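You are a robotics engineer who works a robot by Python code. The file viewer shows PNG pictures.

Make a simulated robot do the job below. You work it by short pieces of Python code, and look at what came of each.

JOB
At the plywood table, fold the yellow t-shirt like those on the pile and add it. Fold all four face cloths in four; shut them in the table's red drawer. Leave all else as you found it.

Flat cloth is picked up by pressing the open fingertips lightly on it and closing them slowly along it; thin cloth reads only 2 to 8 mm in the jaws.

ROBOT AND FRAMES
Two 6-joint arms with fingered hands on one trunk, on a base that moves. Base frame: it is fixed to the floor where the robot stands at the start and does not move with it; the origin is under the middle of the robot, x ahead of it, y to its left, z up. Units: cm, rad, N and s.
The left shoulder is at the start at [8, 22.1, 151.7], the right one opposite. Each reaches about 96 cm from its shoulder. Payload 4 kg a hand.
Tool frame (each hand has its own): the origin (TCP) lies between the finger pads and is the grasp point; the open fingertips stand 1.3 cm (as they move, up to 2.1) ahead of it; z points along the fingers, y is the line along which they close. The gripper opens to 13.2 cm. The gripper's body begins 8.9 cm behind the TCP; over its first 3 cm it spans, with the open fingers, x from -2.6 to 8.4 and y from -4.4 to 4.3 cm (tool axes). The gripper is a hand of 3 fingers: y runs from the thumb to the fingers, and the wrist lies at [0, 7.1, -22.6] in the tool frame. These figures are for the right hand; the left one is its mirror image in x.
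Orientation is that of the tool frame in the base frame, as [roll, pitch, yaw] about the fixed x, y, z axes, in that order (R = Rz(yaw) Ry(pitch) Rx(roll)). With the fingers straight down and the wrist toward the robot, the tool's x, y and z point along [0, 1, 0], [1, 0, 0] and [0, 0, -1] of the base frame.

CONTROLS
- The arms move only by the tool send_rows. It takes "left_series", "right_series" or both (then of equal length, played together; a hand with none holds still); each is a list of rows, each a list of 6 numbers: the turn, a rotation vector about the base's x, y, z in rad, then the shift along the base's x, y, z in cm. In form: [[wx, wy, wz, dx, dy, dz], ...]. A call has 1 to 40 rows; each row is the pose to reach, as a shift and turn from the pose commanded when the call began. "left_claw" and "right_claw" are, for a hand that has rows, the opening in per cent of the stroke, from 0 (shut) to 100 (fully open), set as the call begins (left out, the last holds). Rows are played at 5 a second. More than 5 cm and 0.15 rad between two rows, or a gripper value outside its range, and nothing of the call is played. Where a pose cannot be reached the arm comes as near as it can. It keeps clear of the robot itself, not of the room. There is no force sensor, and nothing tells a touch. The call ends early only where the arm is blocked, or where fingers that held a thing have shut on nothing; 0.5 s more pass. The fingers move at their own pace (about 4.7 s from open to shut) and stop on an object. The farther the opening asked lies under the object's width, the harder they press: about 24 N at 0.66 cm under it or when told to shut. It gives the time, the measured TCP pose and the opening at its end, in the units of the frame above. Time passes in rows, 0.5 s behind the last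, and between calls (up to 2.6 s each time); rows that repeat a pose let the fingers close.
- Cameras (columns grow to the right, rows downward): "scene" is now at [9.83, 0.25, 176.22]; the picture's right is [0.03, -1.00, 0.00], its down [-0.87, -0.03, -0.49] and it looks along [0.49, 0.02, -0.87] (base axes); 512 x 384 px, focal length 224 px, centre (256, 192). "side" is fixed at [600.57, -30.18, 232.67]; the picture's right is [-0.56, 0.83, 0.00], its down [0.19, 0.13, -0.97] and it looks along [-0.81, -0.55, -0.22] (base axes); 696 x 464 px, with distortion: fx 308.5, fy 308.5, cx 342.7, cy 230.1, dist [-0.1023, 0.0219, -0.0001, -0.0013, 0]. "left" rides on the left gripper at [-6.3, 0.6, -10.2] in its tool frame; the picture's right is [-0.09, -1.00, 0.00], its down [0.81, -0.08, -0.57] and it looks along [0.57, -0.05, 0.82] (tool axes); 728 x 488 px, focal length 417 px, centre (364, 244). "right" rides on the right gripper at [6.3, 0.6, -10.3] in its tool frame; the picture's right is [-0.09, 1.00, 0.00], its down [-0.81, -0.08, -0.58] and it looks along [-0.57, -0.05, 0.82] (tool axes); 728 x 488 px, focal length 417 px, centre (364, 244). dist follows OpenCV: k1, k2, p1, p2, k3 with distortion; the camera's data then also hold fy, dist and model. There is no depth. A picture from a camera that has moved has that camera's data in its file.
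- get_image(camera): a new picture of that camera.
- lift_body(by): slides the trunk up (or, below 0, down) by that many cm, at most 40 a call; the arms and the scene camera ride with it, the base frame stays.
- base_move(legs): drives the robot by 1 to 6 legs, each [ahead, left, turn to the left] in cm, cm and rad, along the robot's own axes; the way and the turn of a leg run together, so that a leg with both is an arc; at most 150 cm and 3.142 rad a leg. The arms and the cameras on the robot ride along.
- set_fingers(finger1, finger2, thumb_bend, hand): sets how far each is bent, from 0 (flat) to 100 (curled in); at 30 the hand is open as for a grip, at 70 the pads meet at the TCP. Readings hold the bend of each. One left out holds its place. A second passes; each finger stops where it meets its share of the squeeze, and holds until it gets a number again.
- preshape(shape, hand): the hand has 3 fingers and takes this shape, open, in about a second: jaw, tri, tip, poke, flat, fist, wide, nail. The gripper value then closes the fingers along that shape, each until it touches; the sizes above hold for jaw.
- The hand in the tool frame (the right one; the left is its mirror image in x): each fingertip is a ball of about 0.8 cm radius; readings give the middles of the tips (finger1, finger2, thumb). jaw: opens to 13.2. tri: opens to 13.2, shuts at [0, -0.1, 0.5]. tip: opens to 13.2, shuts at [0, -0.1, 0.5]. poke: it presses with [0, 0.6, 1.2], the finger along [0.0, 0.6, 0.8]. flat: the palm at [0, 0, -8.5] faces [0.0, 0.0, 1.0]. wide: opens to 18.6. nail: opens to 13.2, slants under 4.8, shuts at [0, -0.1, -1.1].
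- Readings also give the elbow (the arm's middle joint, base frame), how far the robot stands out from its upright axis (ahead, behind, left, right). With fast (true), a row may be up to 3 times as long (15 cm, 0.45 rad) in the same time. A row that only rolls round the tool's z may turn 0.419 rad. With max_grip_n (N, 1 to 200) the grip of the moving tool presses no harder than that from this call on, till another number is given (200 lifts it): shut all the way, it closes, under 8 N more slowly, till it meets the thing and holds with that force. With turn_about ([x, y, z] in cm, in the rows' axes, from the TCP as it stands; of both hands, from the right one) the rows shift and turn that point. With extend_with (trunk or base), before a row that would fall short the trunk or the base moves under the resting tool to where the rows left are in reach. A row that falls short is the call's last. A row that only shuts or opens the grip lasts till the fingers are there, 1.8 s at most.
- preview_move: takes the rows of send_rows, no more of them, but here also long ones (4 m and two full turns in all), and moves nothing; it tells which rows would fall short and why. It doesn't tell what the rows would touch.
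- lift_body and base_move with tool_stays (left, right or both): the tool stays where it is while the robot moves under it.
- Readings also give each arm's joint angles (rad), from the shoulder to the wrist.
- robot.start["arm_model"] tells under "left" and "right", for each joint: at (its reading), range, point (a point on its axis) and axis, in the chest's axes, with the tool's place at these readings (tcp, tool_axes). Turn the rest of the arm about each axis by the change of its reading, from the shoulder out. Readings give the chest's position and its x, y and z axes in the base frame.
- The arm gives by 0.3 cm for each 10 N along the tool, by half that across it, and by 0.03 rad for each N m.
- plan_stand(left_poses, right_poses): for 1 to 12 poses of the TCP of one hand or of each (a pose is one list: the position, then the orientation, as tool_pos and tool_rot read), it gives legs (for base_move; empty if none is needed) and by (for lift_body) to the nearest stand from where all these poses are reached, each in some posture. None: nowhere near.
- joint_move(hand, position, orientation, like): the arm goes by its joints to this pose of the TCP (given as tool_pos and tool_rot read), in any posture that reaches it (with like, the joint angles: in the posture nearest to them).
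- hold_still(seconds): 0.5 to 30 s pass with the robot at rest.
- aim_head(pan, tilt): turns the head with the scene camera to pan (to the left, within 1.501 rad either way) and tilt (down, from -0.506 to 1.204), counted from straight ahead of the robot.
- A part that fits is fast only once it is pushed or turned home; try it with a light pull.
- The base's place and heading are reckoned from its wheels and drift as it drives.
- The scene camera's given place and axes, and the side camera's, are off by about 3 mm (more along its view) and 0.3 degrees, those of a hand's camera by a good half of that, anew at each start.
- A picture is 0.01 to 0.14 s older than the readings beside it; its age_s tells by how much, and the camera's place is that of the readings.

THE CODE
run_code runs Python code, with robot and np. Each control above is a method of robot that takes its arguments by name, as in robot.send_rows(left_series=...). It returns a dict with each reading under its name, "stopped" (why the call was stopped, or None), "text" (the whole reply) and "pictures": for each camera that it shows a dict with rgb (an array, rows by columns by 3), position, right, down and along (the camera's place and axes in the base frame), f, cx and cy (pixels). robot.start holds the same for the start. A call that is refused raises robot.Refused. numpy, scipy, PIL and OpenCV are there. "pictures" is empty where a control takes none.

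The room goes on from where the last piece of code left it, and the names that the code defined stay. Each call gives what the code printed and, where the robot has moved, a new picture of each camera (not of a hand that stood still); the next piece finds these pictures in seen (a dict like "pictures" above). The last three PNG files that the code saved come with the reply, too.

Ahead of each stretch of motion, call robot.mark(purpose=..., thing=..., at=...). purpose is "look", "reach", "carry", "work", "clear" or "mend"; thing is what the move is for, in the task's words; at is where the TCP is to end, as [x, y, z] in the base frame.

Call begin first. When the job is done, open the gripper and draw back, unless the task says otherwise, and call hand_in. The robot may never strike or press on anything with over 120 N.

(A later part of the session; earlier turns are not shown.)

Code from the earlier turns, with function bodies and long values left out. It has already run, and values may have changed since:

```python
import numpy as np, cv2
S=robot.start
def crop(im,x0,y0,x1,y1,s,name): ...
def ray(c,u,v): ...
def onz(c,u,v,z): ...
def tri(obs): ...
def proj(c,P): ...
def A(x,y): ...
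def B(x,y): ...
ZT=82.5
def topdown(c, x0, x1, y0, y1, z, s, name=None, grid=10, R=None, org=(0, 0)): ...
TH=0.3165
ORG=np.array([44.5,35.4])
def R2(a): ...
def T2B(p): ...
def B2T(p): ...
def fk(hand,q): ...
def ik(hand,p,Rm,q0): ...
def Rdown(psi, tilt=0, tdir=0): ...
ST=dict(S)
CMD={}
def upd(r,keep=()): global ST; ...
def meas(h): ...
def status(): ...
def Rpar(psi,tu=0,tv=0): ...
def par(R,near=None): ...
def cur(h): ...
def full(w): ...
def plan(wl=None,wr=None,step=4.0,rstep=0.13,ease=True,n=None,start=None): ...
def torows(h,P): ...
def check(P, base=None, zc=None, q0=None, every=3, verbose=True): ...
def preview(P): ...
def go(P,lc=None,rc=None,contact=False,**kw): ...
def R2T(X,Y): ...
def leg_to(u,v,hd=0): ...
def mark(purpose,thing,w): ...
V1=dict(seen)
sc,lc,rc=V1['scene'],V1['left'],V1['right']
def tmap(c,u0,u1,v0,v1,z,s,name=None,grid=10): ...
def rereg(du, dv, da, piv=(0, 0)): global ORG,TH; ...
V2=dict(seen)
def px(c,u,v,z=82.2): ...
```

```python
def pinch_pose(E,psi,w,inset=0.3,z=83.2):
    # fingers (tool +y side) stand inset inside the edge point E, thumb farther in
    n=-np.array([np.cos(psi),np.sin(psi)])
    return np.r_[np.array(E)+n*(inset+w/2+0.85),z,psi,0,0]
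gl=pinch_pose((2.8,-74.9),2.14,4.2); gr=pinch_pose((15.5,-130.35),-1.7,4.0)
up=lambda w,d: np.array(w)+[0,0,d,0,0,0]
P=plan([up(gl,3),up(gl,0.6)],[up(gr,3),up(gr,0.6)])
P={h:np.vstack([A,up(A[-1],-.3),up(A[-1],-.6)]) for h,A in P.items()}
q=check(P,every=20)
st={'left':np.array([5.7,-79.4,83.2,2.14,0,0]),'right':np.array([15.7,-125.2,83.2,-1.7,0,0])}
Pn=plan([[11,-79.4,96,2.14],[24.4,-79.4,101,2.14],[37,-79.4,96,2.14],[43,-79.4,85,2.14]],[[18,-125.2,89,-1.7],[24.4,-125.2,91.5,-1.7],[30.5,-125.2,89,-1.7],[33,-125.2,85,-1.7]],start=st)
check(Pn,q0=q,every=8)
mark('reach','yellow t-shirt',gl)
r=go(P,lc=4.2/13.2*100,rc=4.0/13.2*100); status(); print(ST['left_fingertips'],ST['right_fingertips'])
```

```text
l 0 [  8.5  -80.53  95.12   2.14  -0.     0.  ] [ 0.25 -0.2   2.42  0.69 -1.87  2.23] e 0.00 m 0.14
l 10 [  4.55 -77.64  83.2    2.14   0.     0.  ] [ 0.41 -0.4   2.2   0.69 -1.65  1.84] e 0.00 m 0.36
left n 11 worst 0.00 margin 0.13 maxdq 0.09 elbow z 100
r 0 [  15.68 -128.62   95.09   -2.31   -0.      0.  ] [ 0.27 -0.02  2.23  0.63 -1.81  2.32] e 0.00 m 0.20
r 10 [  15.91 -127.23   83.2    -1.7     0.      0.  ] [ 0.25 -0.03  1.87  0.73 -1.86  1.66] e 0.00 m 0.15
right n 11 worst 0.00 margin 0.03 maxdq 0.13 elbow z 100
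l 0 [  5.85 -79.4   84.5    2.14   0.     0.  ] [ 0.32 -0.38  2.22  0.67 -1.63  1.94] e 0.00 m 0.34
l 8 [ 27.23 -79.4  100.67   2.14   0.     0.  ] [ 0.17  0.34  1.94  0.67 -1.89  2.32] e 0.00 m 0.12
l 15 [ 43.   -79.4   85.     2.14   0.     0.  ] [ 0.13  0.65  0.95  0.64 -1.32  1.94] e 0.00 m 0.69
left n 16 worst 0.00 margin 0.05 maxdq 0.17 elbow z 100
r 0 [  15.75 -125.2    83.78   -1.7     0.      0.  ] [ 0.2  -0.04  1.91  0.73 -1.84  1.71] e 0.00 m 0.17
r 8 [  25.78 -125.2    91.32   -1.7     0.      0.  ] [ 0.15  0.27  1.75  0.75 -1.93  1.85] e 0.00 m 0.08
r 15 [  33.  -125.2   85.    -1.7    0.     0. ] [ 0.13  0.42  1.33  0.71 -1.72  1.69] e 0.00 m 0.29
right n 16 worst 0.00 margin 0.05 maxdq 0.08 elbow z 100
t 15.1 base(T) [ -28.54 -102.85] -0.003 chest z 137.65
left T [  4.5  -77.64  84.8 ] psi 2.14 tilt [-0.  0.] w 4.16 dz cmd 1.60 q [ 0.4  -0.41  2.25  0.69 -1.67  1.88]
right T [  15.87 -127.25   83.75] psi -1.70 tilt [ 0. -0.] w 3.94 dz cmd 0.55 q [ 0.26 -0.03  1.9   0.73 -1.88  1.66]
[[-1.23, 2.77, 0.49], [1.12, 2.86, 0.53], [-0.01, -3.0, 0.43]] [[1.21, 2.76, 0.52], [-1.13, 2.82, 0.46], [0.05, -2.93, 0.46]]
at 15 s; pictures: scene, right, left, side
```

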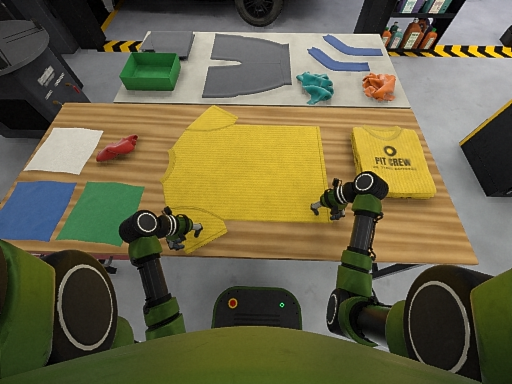

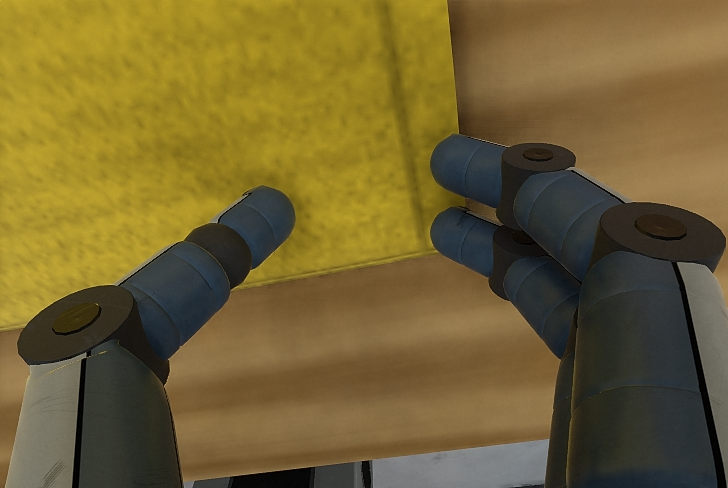

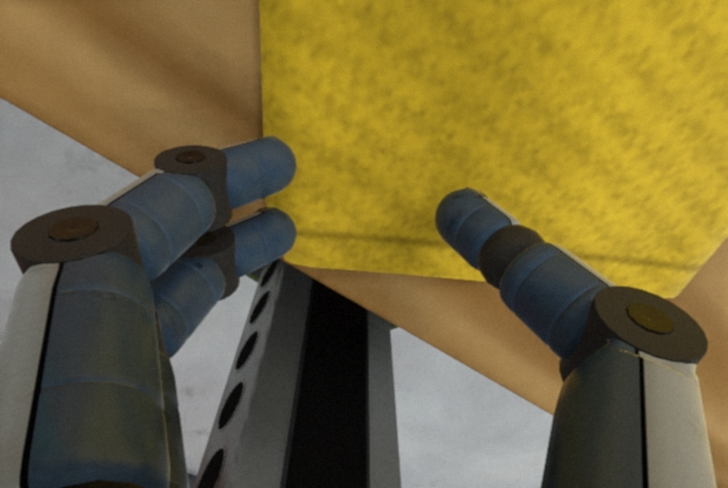

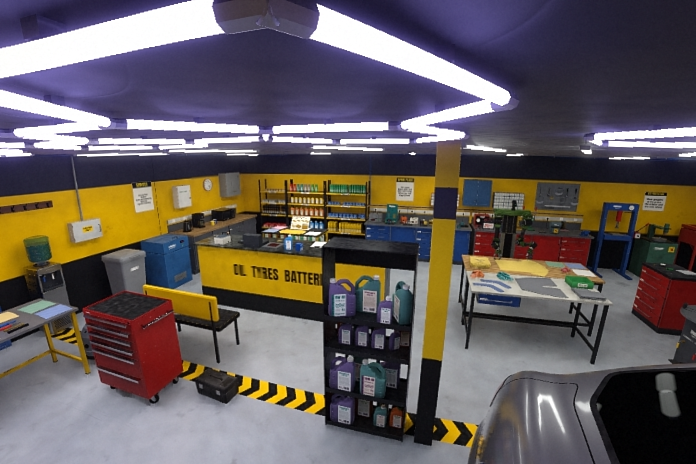

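```python
print(r['text']); print(r.keys()); print(P['left'],P['right'])
V3=dict(seen)
p,e=tri([(V1['left'],716,293),(V1['right'],400,50),(V2['right'],419,100)]); print(B2T(p))
for z in (82.0,82.2,82.4): print(z,px(V3['right'],447,3,z),px(V3['right'],2,332,z),px(V3['right'],425,254,z),px(V3['left'],258,2,z),px(V3['left'],283,262,z))
```

```text
clock: 15.1
left_tool_pos: [72.44, -36.24, 84.8]
left_tool_rot: [3.14, -0.002, -2.26]
left_grip_width: 4.16
left_shape: jaw
left_bend: [58.0, 58.0, 57.0]
left_fingertips: [[-1.23, 2.77, 0.49], [1.12, 2.86, 0.53], [-0.01, -3.0, 0.43]]
left_joint angles: [0.403, -0.407, 0.0, 2.255, 0.689, -1.674, 1.88]
left_elbow: [41.2, -53.9, 101.7]
left hand out of reach, approached as far as the arm can: row 9 (row 9: the arm would meet the robot's body; short by 1.0 cm and 0.0 rad)
right_tool_pos: [98.37, -80.03, 83.75]
right_tool_rot: [-3.142, -0.002, 0.178]
right_grip_width: 3.94
right_shape: jaw
right_bend: [58.0, 58.0, 58.0]
right_fingertips: [[1.21, 2.76, 0.52], [-1.13, 2.82, 0.46], [0.05, -2.93, 0.46]]
right_joint angles: [0.264, -0.033, 0.0, 1.899, 0.733, -1.88, 1.662]
right_elbow: [65.7, -88.5, 100.1]
left joints allow a turn about the tool's z of: [0.349, 0.0]
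right joints allow a turn about the tool's z of: [1.396, -0.175]
trunk travel left (down, up): [-62.9, 21.1]
robot x, y, heading: [48.64, -70.3, 0.306]
stands out: [53.0, 29.0, 37.0, 37.0]
chest position: [48.99, -69.92, 137.65]
chest axes: [[0.9532, 0.3024, -0.0011], [-0.3024, 0.9532, 0.0001], [0.0011, 0.0002, 1.0]]
head pan, tilt: [0.031, 1.061]
dict_keys(['stopped', 'text', 'clock', 'left_tool_pos', 'left_tool_rot', 'left_grip_width', 'left_shape', 'left_bend', 'left_fingertips', 'left_joint angles', 'left_elbow', 'left hand out of reach, approached as far as the arm can', 'right_tool_pos', 'right_tool_rot', 'right_grip_width', 'right_shape', 'right_bend', 'right_fingertips', 'right_joint angles', 'right_elbow', "left joints allow a turn about the tool's z of", "right joints allow a turn about the tool's z of", 'trunk travel left (down, up)', 'robot x, y, heading', 'stands out', 'chest position', 'chest axes', 'head pan, tilt', 'pictures'])
[[  8.5  -80.53  95.12   2.14  -0.     0.  ]
 [  8.01 -80.18  95.01   2.14  -0.     0.  ]
 [  7.28 -79.64  94.63   2.14  -0.     0.  ]
 [  6.55 -79.1   93.91   2.14  -0.     0.  ]
 [  5.81 -78.56  92.72   2.14  -0.     0.  ]
 [  5.08 -78.03  90.67   2.14  -0.     0.  ]
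 [  4.58 -77.66  87.29   2.14  -0.     0.  ]
 [  4.55 -77.64  84.96   2.14   0.     0.  ]
 [  4.55 -77.64  83.8    2.14   0.     0.  ]
 [  4.55 -77.64  83.5    2.14   0.     0.  ]
 [  4.55 -77.64  83.2    2.14   0.     0.  ]] [[  15.68 -128.62   95.09   -2.31   -0.      0.  ]
 [  15.71 -128.45   94.98   -2.24   -0.      0.  ]
 [  15.75 -128.19   94.6    -2.12   -0.      0.  ]
 [  15.79 -127.93   93.89   -2.01   -0.      0.  ]
 [  15.83 -127.67   92.7    -1.9    -0.      0.  ]
 [  15.88 -127.41   90.65   -1.78   -0.      0.  ]
 [  15.9  -127.24   87.29   -1.7    -0.      0.  ]
 [  15.91 -127.23   84.96   -1.7     0.      0.  ]
 [  15.91 -127.23   83.8    -1.7     0.      0.  ]
 [  15.91 -127.23   83.5    -1.7     0.      0.  ]
 [  15.91 -127.23   83.2    -1.7     0.      0.  ]]
[  13.29 -130.33   82.08]
82.0 [  20.59 -130.38   82.  ] [  12.88 -111.27   82.  ] [  12.99 -128.76   82.  ] [  6.88 -72.14  82.  ] [ -0.31 -77.39  82.  ]
82.2 [  20.61 -130.35   82.2 ] [  13.04 -111.56   82.2 ] [  13.14 -128.76   82.2 ] [  6.92 -72.16  82.2 ] [ -0.16 -77.34  82.2 ]
82.4 [  20.64 -130.32   82.4 ] [  13.19 -111.85   82.4 ] [  13.3  -128.76   82.4 ] [  6.96 -72.19  82.4 ] [ -0.01 -77.28  82.4 ]
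at 15 s; pictures: none, as the robot has not moved
```

```python
def go(P,lc=None,rc=None,**kw):
    N=len(next(iter(P.values()))); r=None
    for i in range(0,N,40):
        a={h+'_series':torows(h,A[i:i+40]) for h,A in P.items()}
        if lc is not None and i==0: a['left_claw']=float(lc)
        if rc is not None and i==0: a['right_claw']=float(rc)
        r=robot.send_rows(**a,**kw)
        odd=[k for k in r if k not in S and 'allow a turn' not in k]
        for k in odd: print('!!',k,':',r[k])
        r['bad']=bool(r.get('stopped')) or any('reach' in k for k in odd)
        for h,A in P.items():
            w=A[i:i+40][-1]; CMD[h]=(T2B(w[:3]),Rpar(*w[3:]))
        upd(r,keep=() if r['bad'] else ('left','right'))
        if r['bad']: break
    return r
def preview(P):
    r=robot.preview_move(**{h+'_series':torows(h,A[:40]) for h,A in P.items()})
    t=[l for l in r['text'].split('\n') if 'fingertips' not in l]; print('\n'.join(t)); return 'every row is in reach' in r['text']
for h in ('left','right'): CMD[h]=meas(h)
for d,psi in ((4.2,2.25),(5,2.2),(5,2.35)):
    E=np.array([-0.15,-77.0])+d*np.array([.843,.538])
    gl=pinch_pose(E,psi,4.2); print(gl)
    preview(plan([up(gl,.6),up(gl,-.1)]))
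```

```text
[  5.43 -77.27  83.2    2.25   0.     0.  ]
every row is in reach
[  5.98 -76.94  83.2    2.2    0.     0.  ]
every row is in reach
[  6.35 -76.62  83.2    2.35   0.     0.  ]
every row is in reach
at 16 s; pictures: scene, side
```

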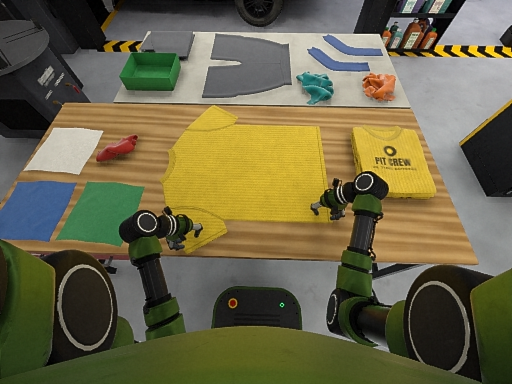

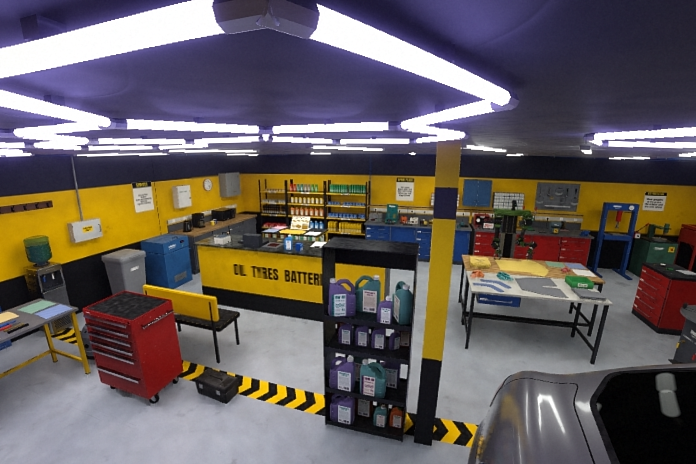

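```python
E=np.array([-0.15,-77.0])+4.2*np.array([.843,.538]); gl=pinch_pose(E,2.25,4.2)
P={'left':np.array([up(gl,.9),up(gl,.3),gl]),'right':np.array([up(gr,.4),up(gr,.2),gr])}
r=go(P); status(); print(ST['left_fingertips'],ST['right_fingertips'])
```

```text
t 16.7 base(T) [ -28.54 -102.85] -0.003 chest z 137.68
left T [  5.38 -77.29  83.51] psi 2.24 tilt [0. 0.] w 4.24 dz cmd 0.31 q [ 0.39 -0.4   2.21  0.66 -1.58  1.94]
right T [  15.89 -127.24   83.58] psi -1.70 tilt [ 0. -0.] w 4.02 dz cmd 0.38 q [ 0.26 -0.03  1.89  0.73 -1.87  1.66]
[[-1.19, 2.98, 0.55], [1.18, 2.9, 0.46], [-0.01, -3.0, 0.43]] [[1.21, 2.76, 0.52], [-1.13, 2.82, 0.46], [0.05, -2.93, 0.46]]
at 17 s; pictures: scene, left, side
```

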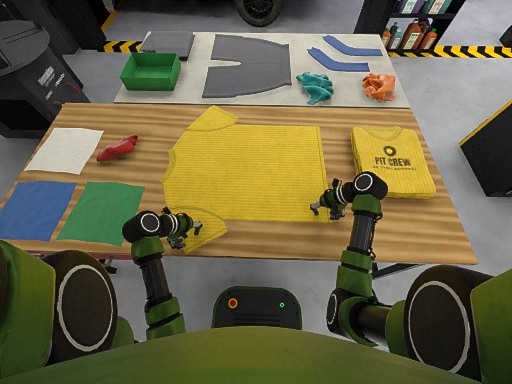

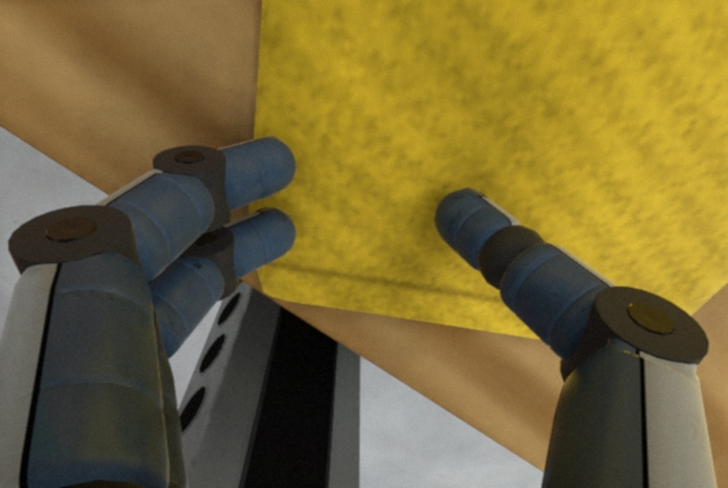

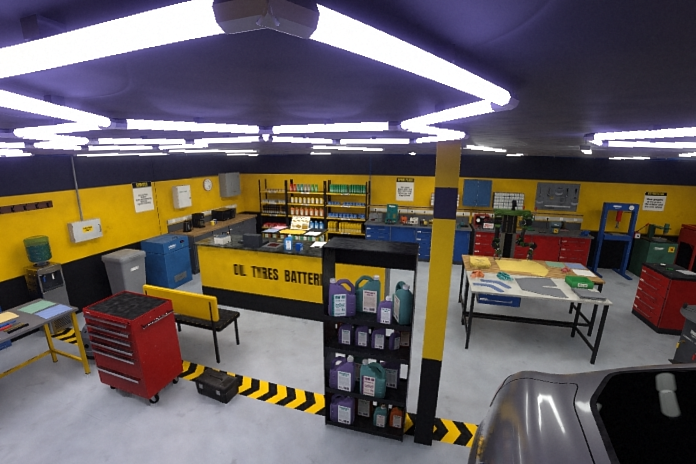

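```python
def close_rows(h,w,z=None,n=9,follow=1.0):
    c=cur(h); nn=-np.array([np.cos(c[3]),np.sin(c[3])]); out=[]
    for k in range(1,n+1):
        p=c.copy(); p[:2]+=nn*follow*min(0.28*k,w/2-0.15)
        if z is not None: p[2]=z
        out.append(p)
    return np.array(out)
mark('reach','yellow t-shirt',gl)
P={'left':close_rows('left',4.2,83.38),'right':close_rows('right',4.0,83.42)}
r=go(P,lc=0,rc=0); status(); print(ST['left_fingertips'],ST['right_fingertips'])
```

```text
t 19.1 base(T) [ -28.54 -102.86] -0.003 chest z 137.65
left T [  6.57 -78.72  83.62] psi 2.25 tilt [0. 0.] w 0.0 dz cmd 0.24 q [ 0.32 -0.39  2.2   0.65 -1.54  2.  ]
right T [  16.15 -125.4    83.72] psi -1.70 tilt [ 0. -0.] w 0.0 dz cmd 0.30 q [ 0.21 -0.04  1.9   0.73 -1.84  1.7 ]
[[-1.18, 0.35, 0.58], [1.19, 0.44, 0.62], [-0.01, -1.14, 0.46]] [[1.19, 0.95, 0.57], [-1.22, 0.6, 0.62], [0.0, -0.98, 0.55]]
at 19 s; pictures: scene, right, left, side
```

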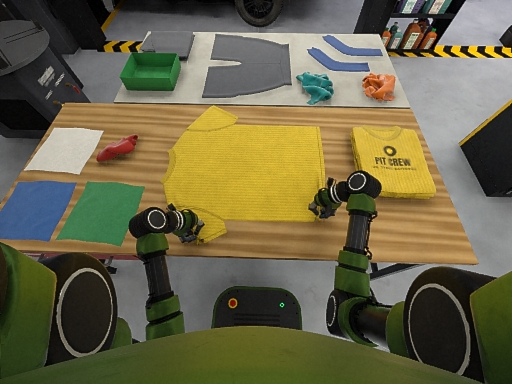

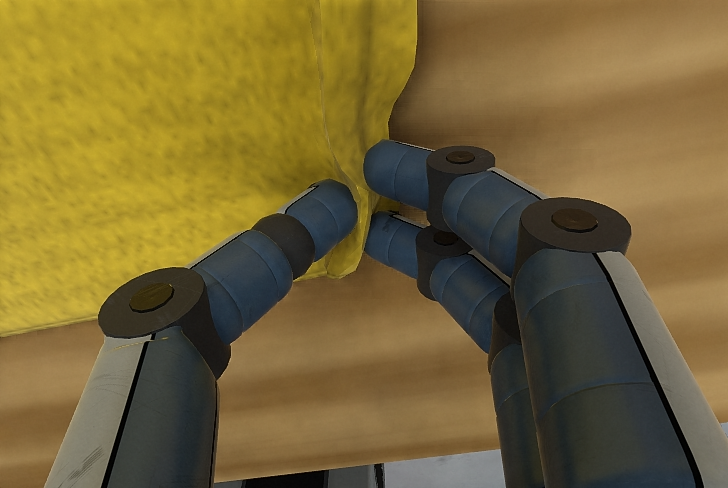

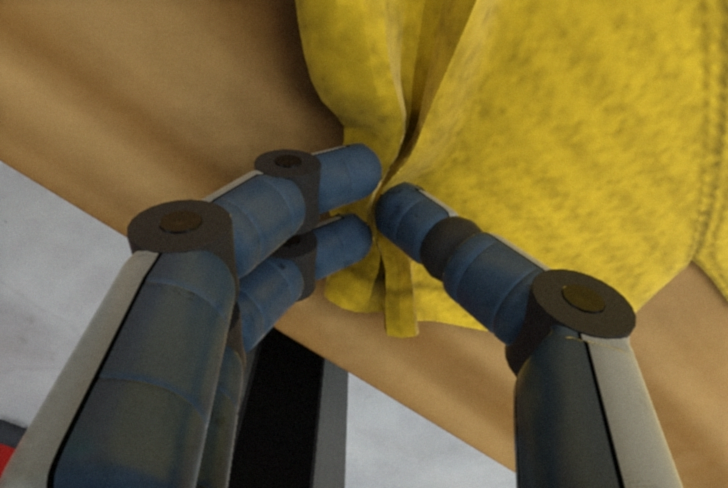

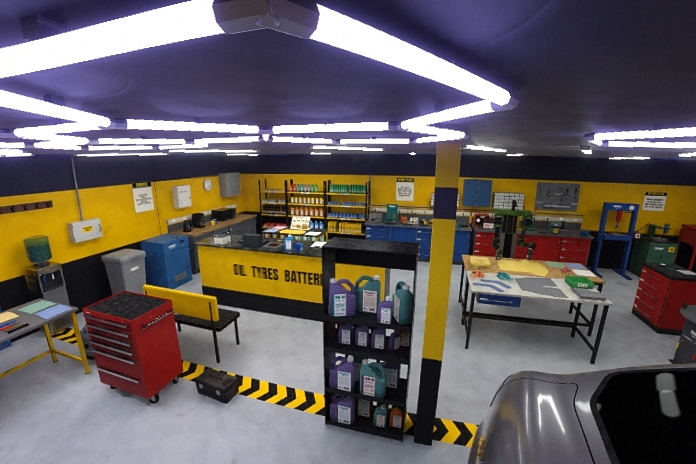

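```python
def arc(a,b,h,ts=(0.15,0.3,0.5,0.7,0.85,1.0)):
    a=full(a); b=full(b); out=[]
    for t in ts:
        s=(1-np.cos(np.pi*t))/2*0.75+0.25*t
        p=a+(b-a)*s; p[2]+=h*np.sin(np.pi*t); out.append(p)
    return out
a=cur('left'); b=cur('right')
el=[39.8,a[1],86.5,2.25]; er=[30.5,b[1],86,-1.7]
P=plan(arc(a,el,12.5),arc(b,er,5),step=3.0)
mark('work','yellow t-shirt',el)
if preview(P): r=go(P)
status()
```

```text
every row is in reach
t 23.3 base(T) [ -28.54 -102.85] -0.003 chest z 137.65
left T [ 39.79 -78.76  86.39] psi 2.24 tilt [0. 0.] w 0.0 dz cmd -0.11 q [ 0.13  0.5   1.25  0.59 -1.38  2.11]
right T [  30.51 -125.32   85.94] psi -1.70 tilt [ 0. -0.] w 0.0 dz cmd -0.06 q [ 0.15  0.34  1.49  0.72 -1.78  1.72]
at 23 s; pictures: scene, right, left, side
```

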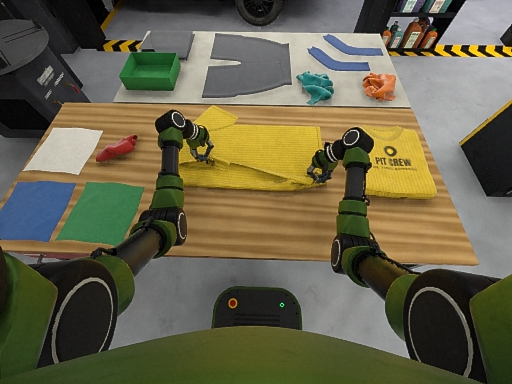

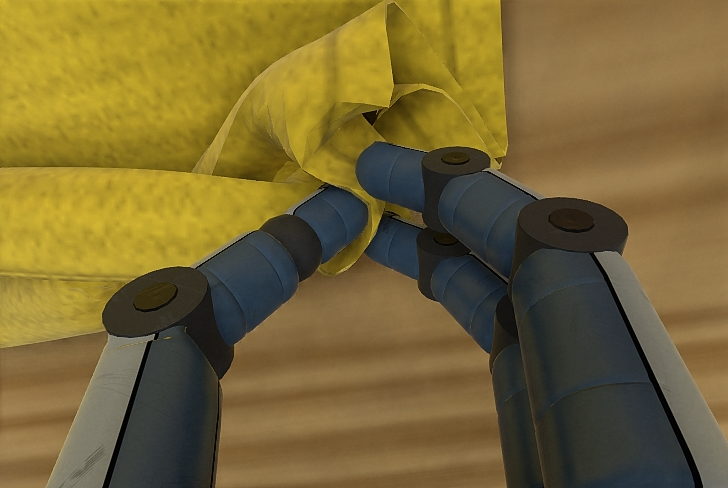

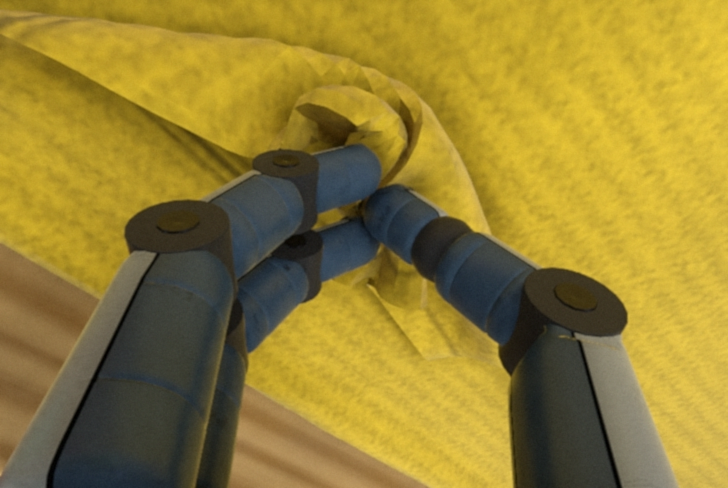

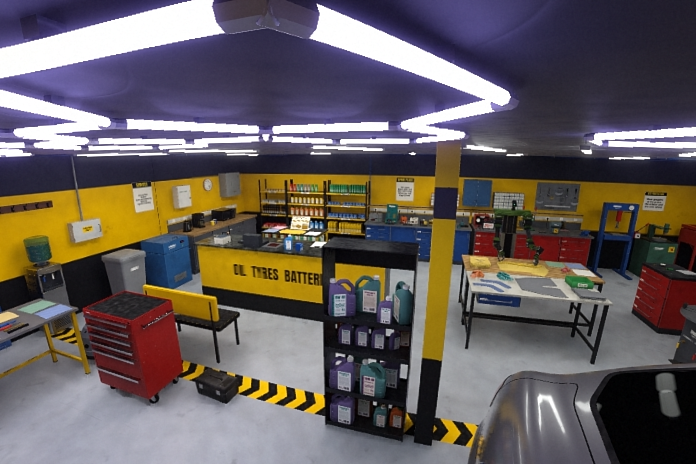

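```python
V=dict(seen)
tmap(V['scene'],5,80,-145,-50,82.5,14,'a.png',5)
tmap(V['right'],10,45,-135,-90,82.5,20,'b.png',5); tmap(V['left'],10,55,-110,-55,82.5,18,'c.png',5);
```

```text
at 23 s; pictures: a.png, b.png, c.png
```

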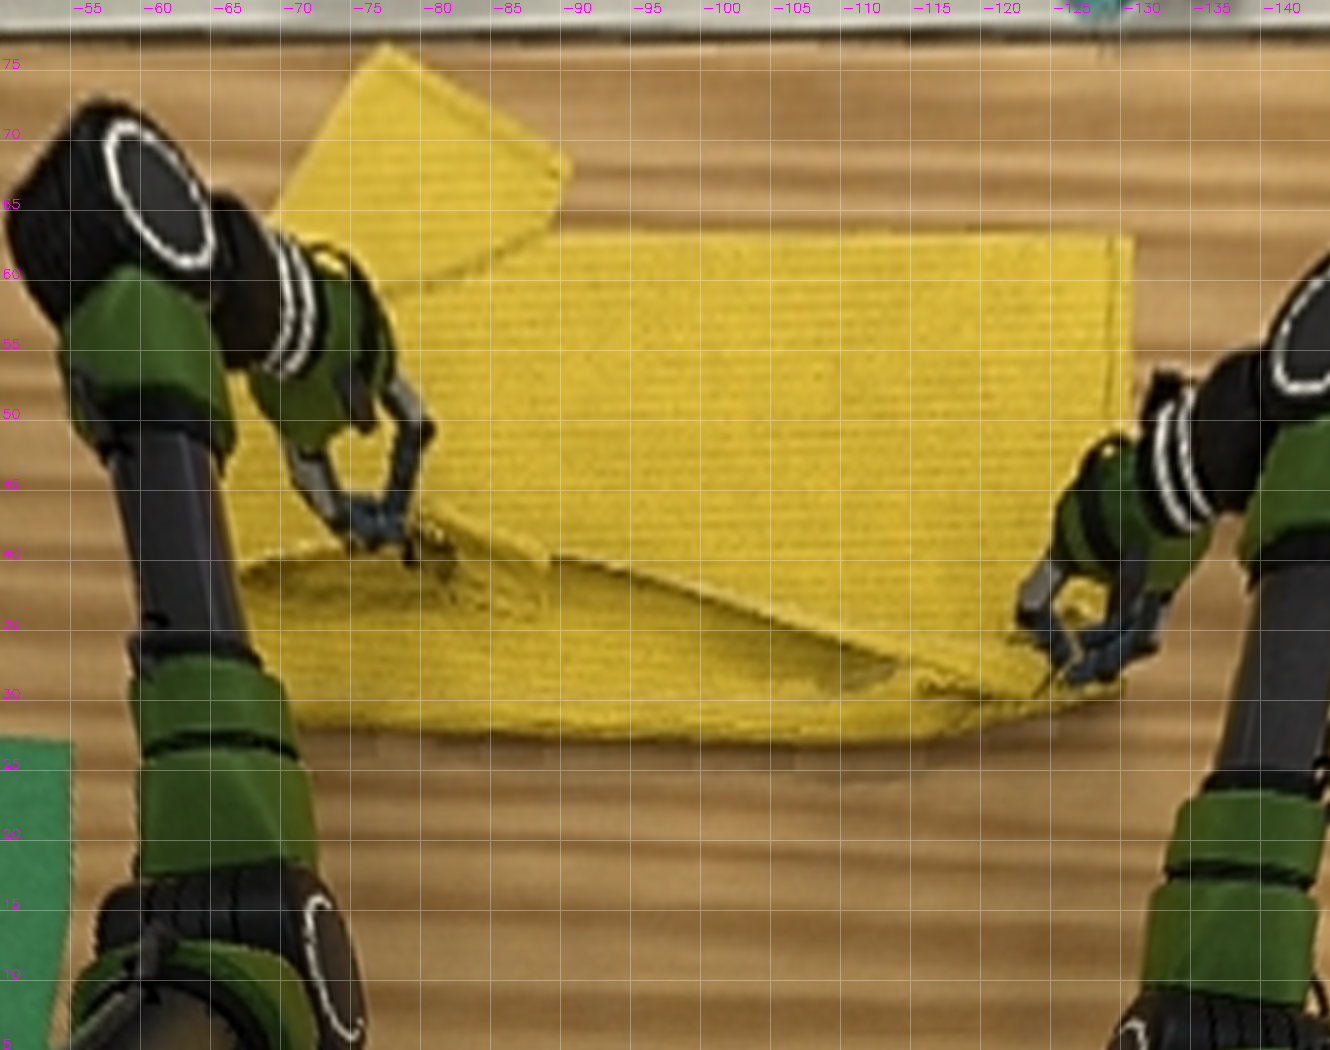

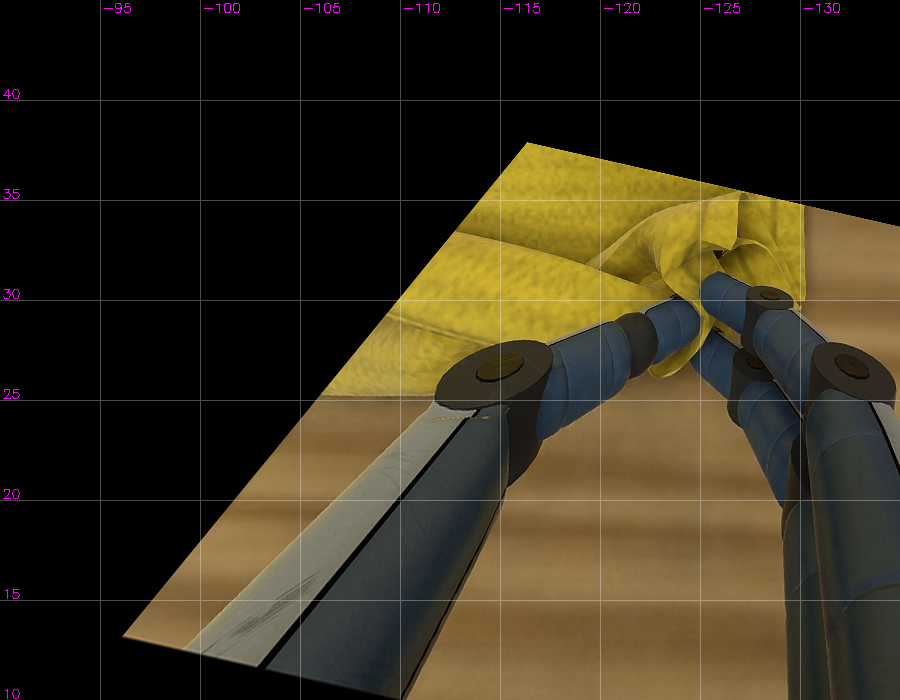

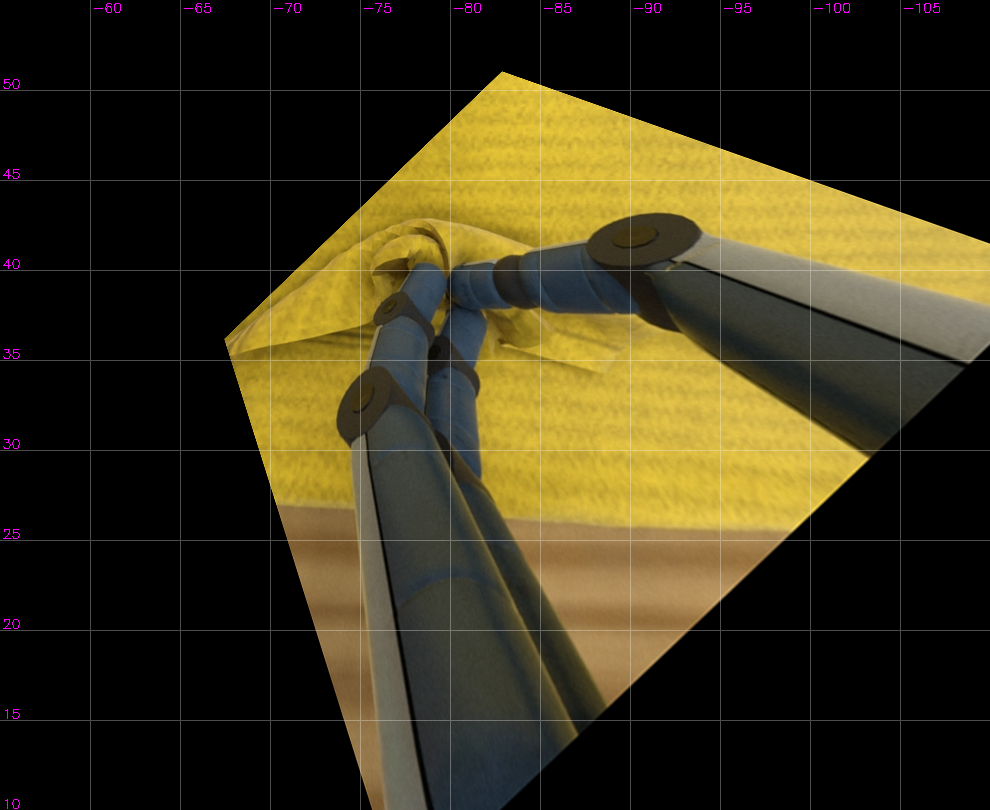

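```python
for ps in (-1.7,-2.0,-2.3):
  for tl in (0.5,0.7,0.9):
    print(ps,tl,end=' '); check(plan(None,[[27.5,-125.4,86.5,ps,-tl,0]]),verbose=False)
for ps in (2.25,2.5):
  for tl in (0.4,0.6,0.8):
    print(ps,tl,end=' '); check(plan([[35.5,-78.7,86,ps,-tl,0]]),verbose=False)
```

```text
-1.7 0.5 right n 6 worst 0.00 margin 0.02 maxdq 0.12 elbow z 104
-1.7 0.7 right n 8 worst 0.00 margin 0.03 maxdq 0.17 elbow z 104
-1.7 0.9 right n 9 worst 2.37 margin 0.05 maxdq 0.45 elbow z 104
-2.0 0.5 right n 7 worst 0.00 margin 0.13 maxdq 0.10 elbow z 104
-2.0 0.7 right n 8 worst 0.00 margin 0.11 maxdq 0.12 elbow z 104
-2.0 0.9 right n 10 worst 0.82 margin 0.11 maxdq 0.31 elbow z 104
-2.3 0.5 right n 9 worst 0.00 margin 0.24 maxdq 0.11 elbow z 104
-2.3 0.7 right n 10 worst 0.00 margin 0.19 maxdq 0.10 elbow z 104
-2.3 0.9 right n 11 worst 0.00 margin 0.18 maxdq 0.15 elbow z 104
2.25 0.4 left n 6 worst 0.00 margin 0.42 maxdq 0.08 elbow z 107
2.25 0.6 left n 7 worst 0.10 margin 0.18 maxdq 0.24 elbow z 107
2.25 0.8 left n 9 worst 3.70 margin 0.18 maxdq 0.42 elbow z 108
2.5 0.4 left n 6 worst 0.00 margin 0.49 maxdq 0.10 elbow z 107
2.5 0.6 left n 8 worst 0.00 margin 0.50 maxdq 0.13 elbow z 107
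2.5 0.8 left n 9 worst 2.70 margin 0.18 maxdq 0.29 elbow z 107
at 23 s; pictures: none, as the robot has not moved
```

```python
el=[35.5,-78.7,85.5,2.35,-0.6,0]; er=[27.5,-125.4,86,-2.0,-0.8,0]
P=plan([el],[er]); mark('work','yellow t-shirt',el)
if preview(P): r=go(P)
status()
def look(names=('scene',),box=(5,80,-145,-50),z=82.5,s=14):
    global V
    V={}
    for nm,f in zip(names,('a.png','b.png','c.png')):
        V[nm]=robot.get_image(camera=nm)['pictures'][nm]; tmap(V[nm],*box,z,s,f,5)
look()
```

```text
every row is in reach
t 26.5 base(T) [ -28.54 -102.85] -0.003 chest z 137.65
left T [ 35.46 -78.74  85.44] psi 2.34 tilt [-0.6 -0. ] w 0.0 dz cmd -0.06 q [ 0.11  0.87  0.55  0.47 -1.54  2.34]
right T [  27.49 -125.42   85.99] psi -2.00 tilt [-0.8  0. ] w 0.0 dz cmd -0.01 q [ 0.12  0.77  0.65  0.6  -1.88  2.19]
at 27 s; pictures: scene, right, left, side, a.png
```

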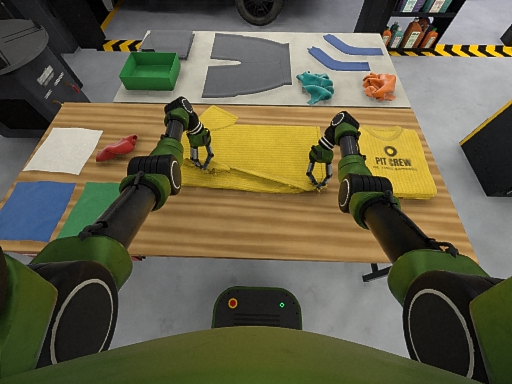

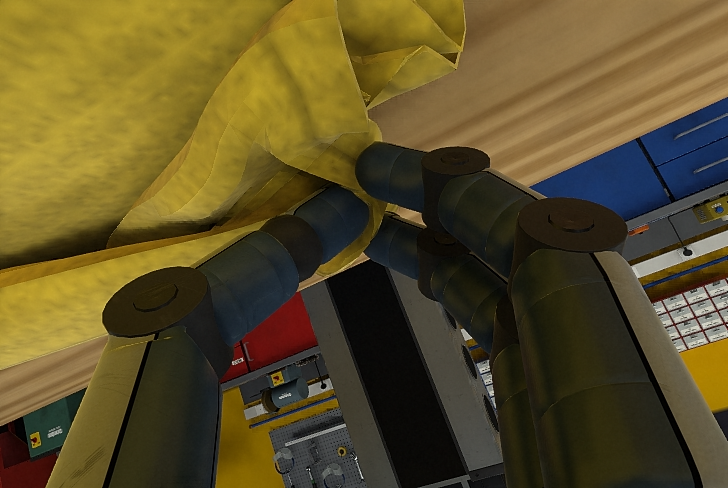

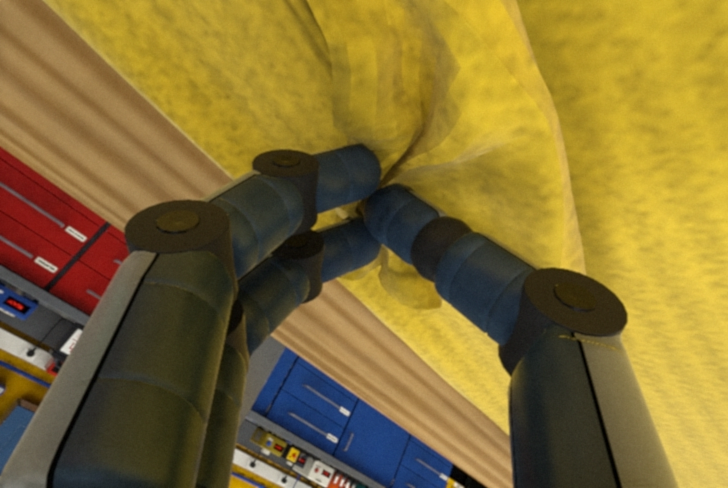

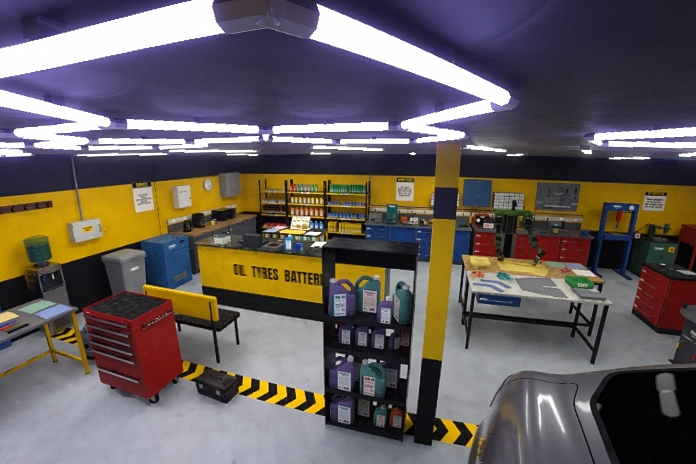

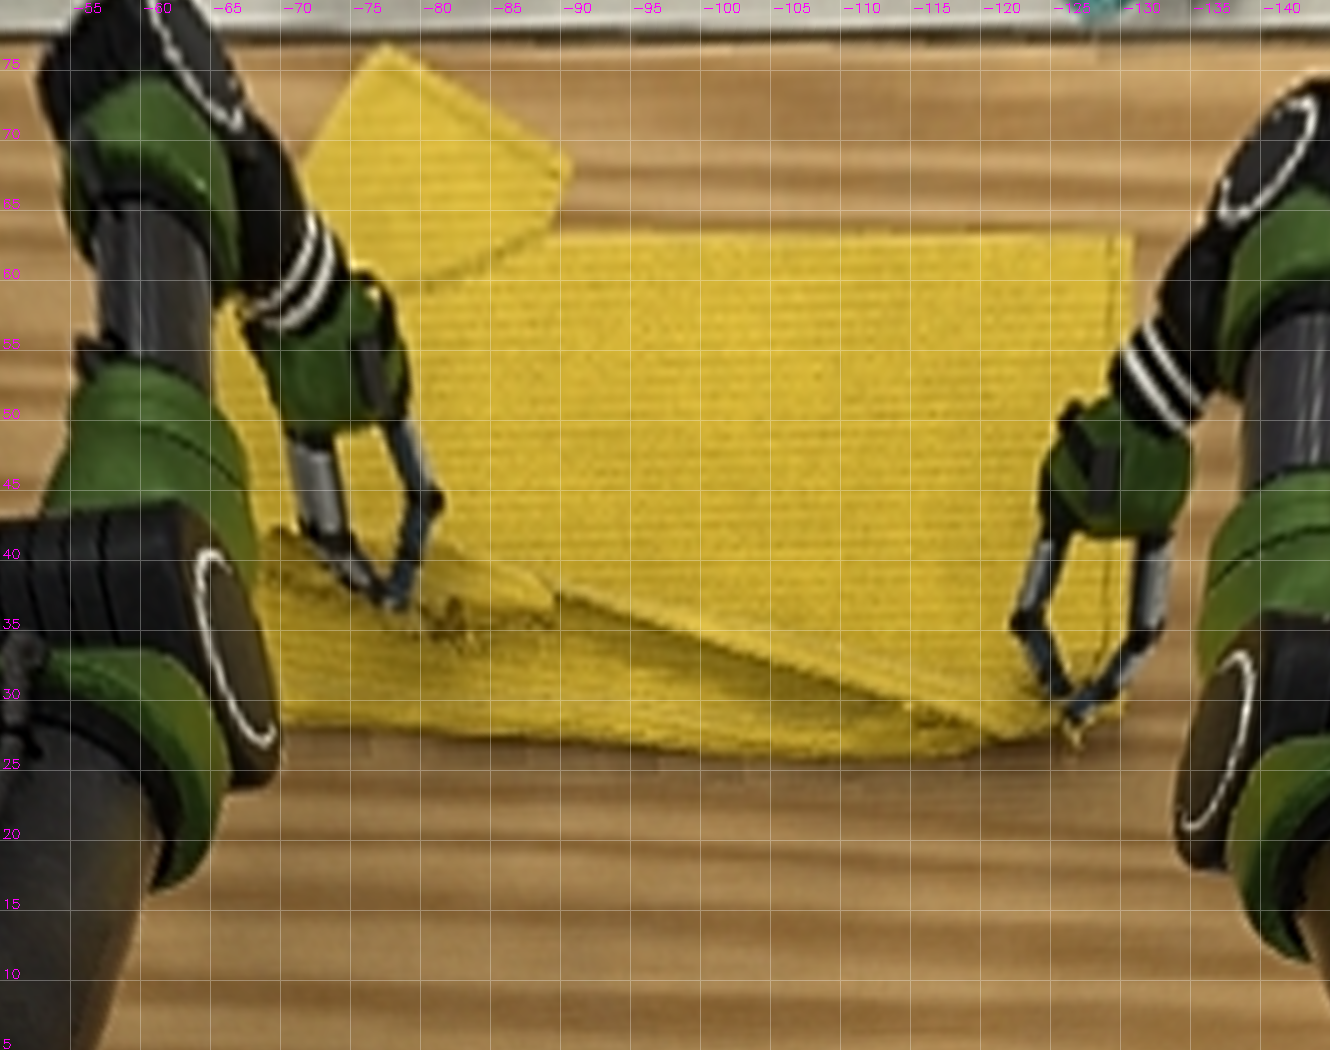

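```python
er=[33,-127,95,-2.1,-0.3,0]
mark('clear','yellow t-shirt',er)
c=cur('right')
P={'right':np.vstack([c+[.2,0,0,0,0,0],c+[.5,0,0.1,0,0,0],c+[.9,0,0.3,0,0,0],plan(None,[[31.5,-126,89.5,-2.0,-.65,0],er],start={'right':c+[.9,0,0.3,0,0,0]})['right']])}
if preview(P): r=go(P,rc=23)
status(); look()
```

```text
every row is in reach
t 29.8 base(T) [ -28.54 -102.85] -0.003 chest z 137.65
left T [ 35.47 -78.77  85.44] psi 2.34 tilt [-0.6 -0. ] w 0.0 dz cmd -0.06 q [ 0.11  0.87  0.55  0.47 -1.53  2.34]
right T [  33.02 -127.     95.  ] psi -2.10 tilt [-0.3  0. ] w 3.1 dz cmd 0.00 q [ 0.15  0.58  1.38  0.64 -1.89  2.27]
at 30 s; pictures: scene, right, side, a.png
```

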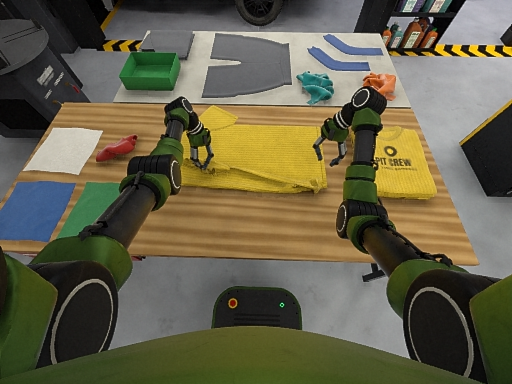

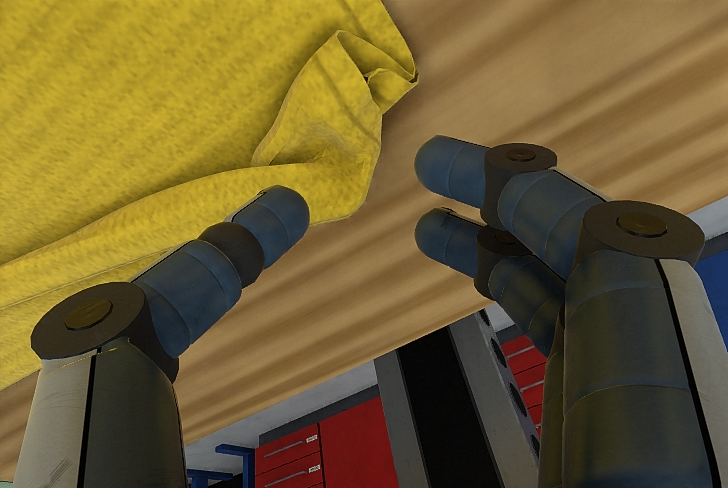

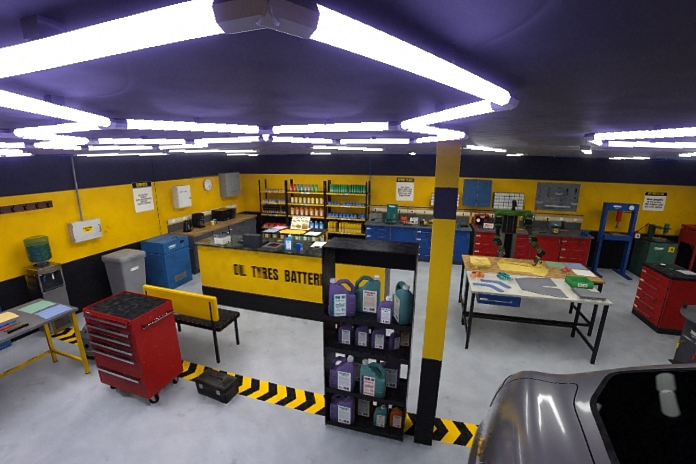

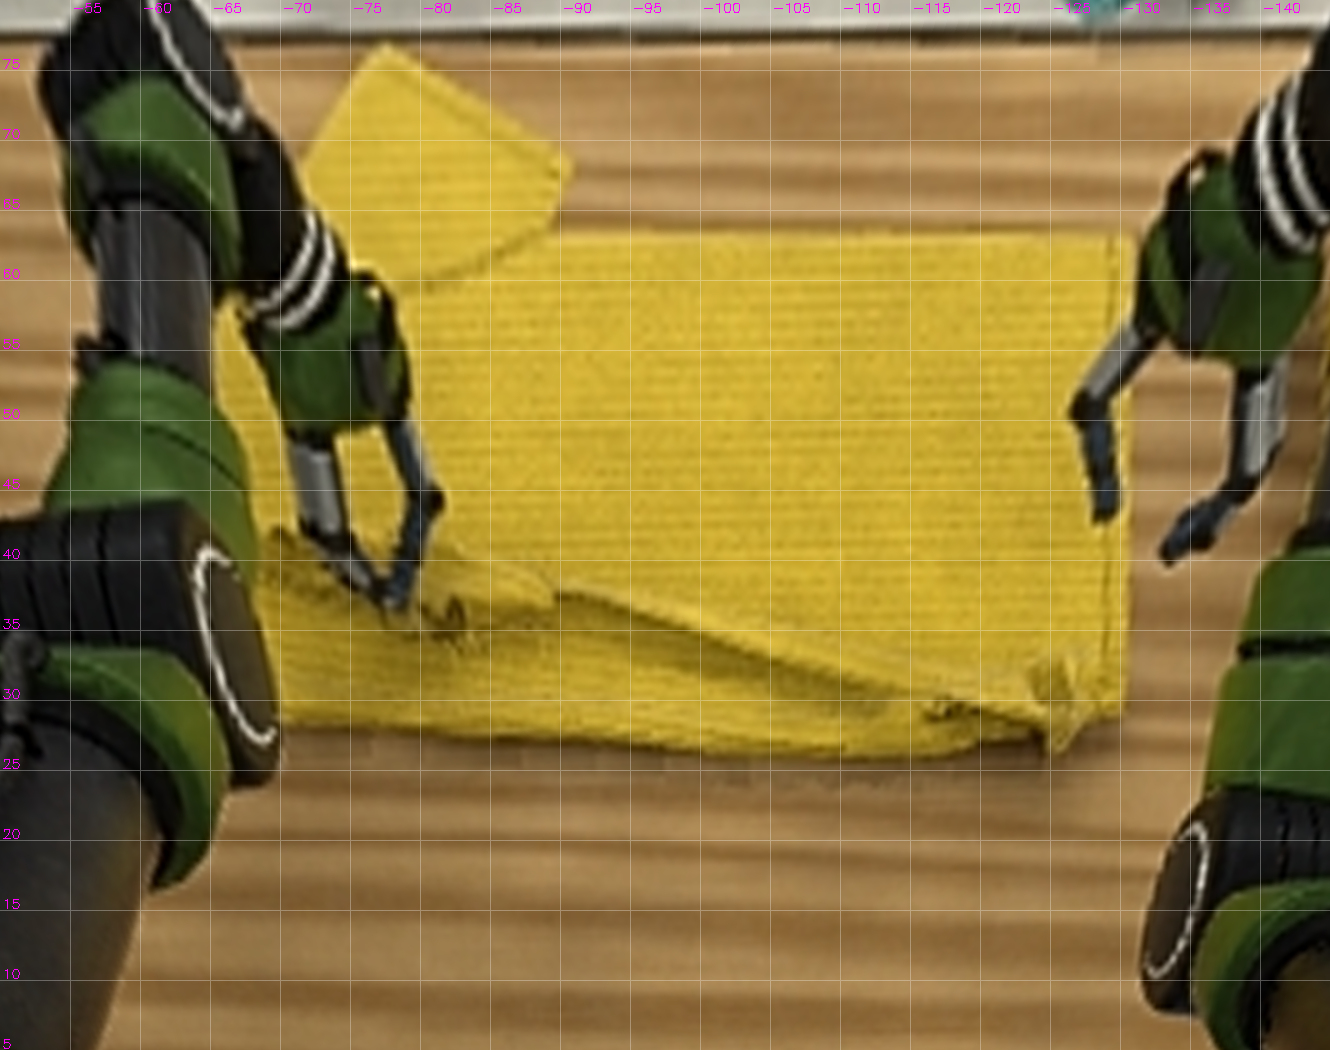

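```python
V={n:robot.get_image(camera=n)['pictures'][n] for n in ('scene','right')}
crop(V['right']['rgb'],200,0,460,260,4,'a.png')
crop(V['scene']['rgb'],280,160,345,205,18,'b.png')
print(proj(V['scene'],T2B([26,-125.5,82.5])))
p,e=tri([(V['scene'],*proj(V['scene'],T2B([25.8,-125.5,82.5]))[0]),(V['right'],353,214)]); print(B2T(p),e)
p,e=tri([(V['scene'],*proj(V['scene'],T2B([33.3,-125.8,82.5]))[0]),(V['right'],338,31)]); print(B2T(p),e)
print(px(V['right'],416,80,82.4),px(V['right'],252,163,82.6))
```

```text
[[316.26 193.74]]
[  24.49 -123.59   85.75] [1.08, 1.08]
[  33.   -126.8    82.38] [1.04, 1.04]
[  27.89 -129.6    82.4 ] [  29.83 -119.24   82.6 ]
at 30 s; pictures: a.png, b.png
```

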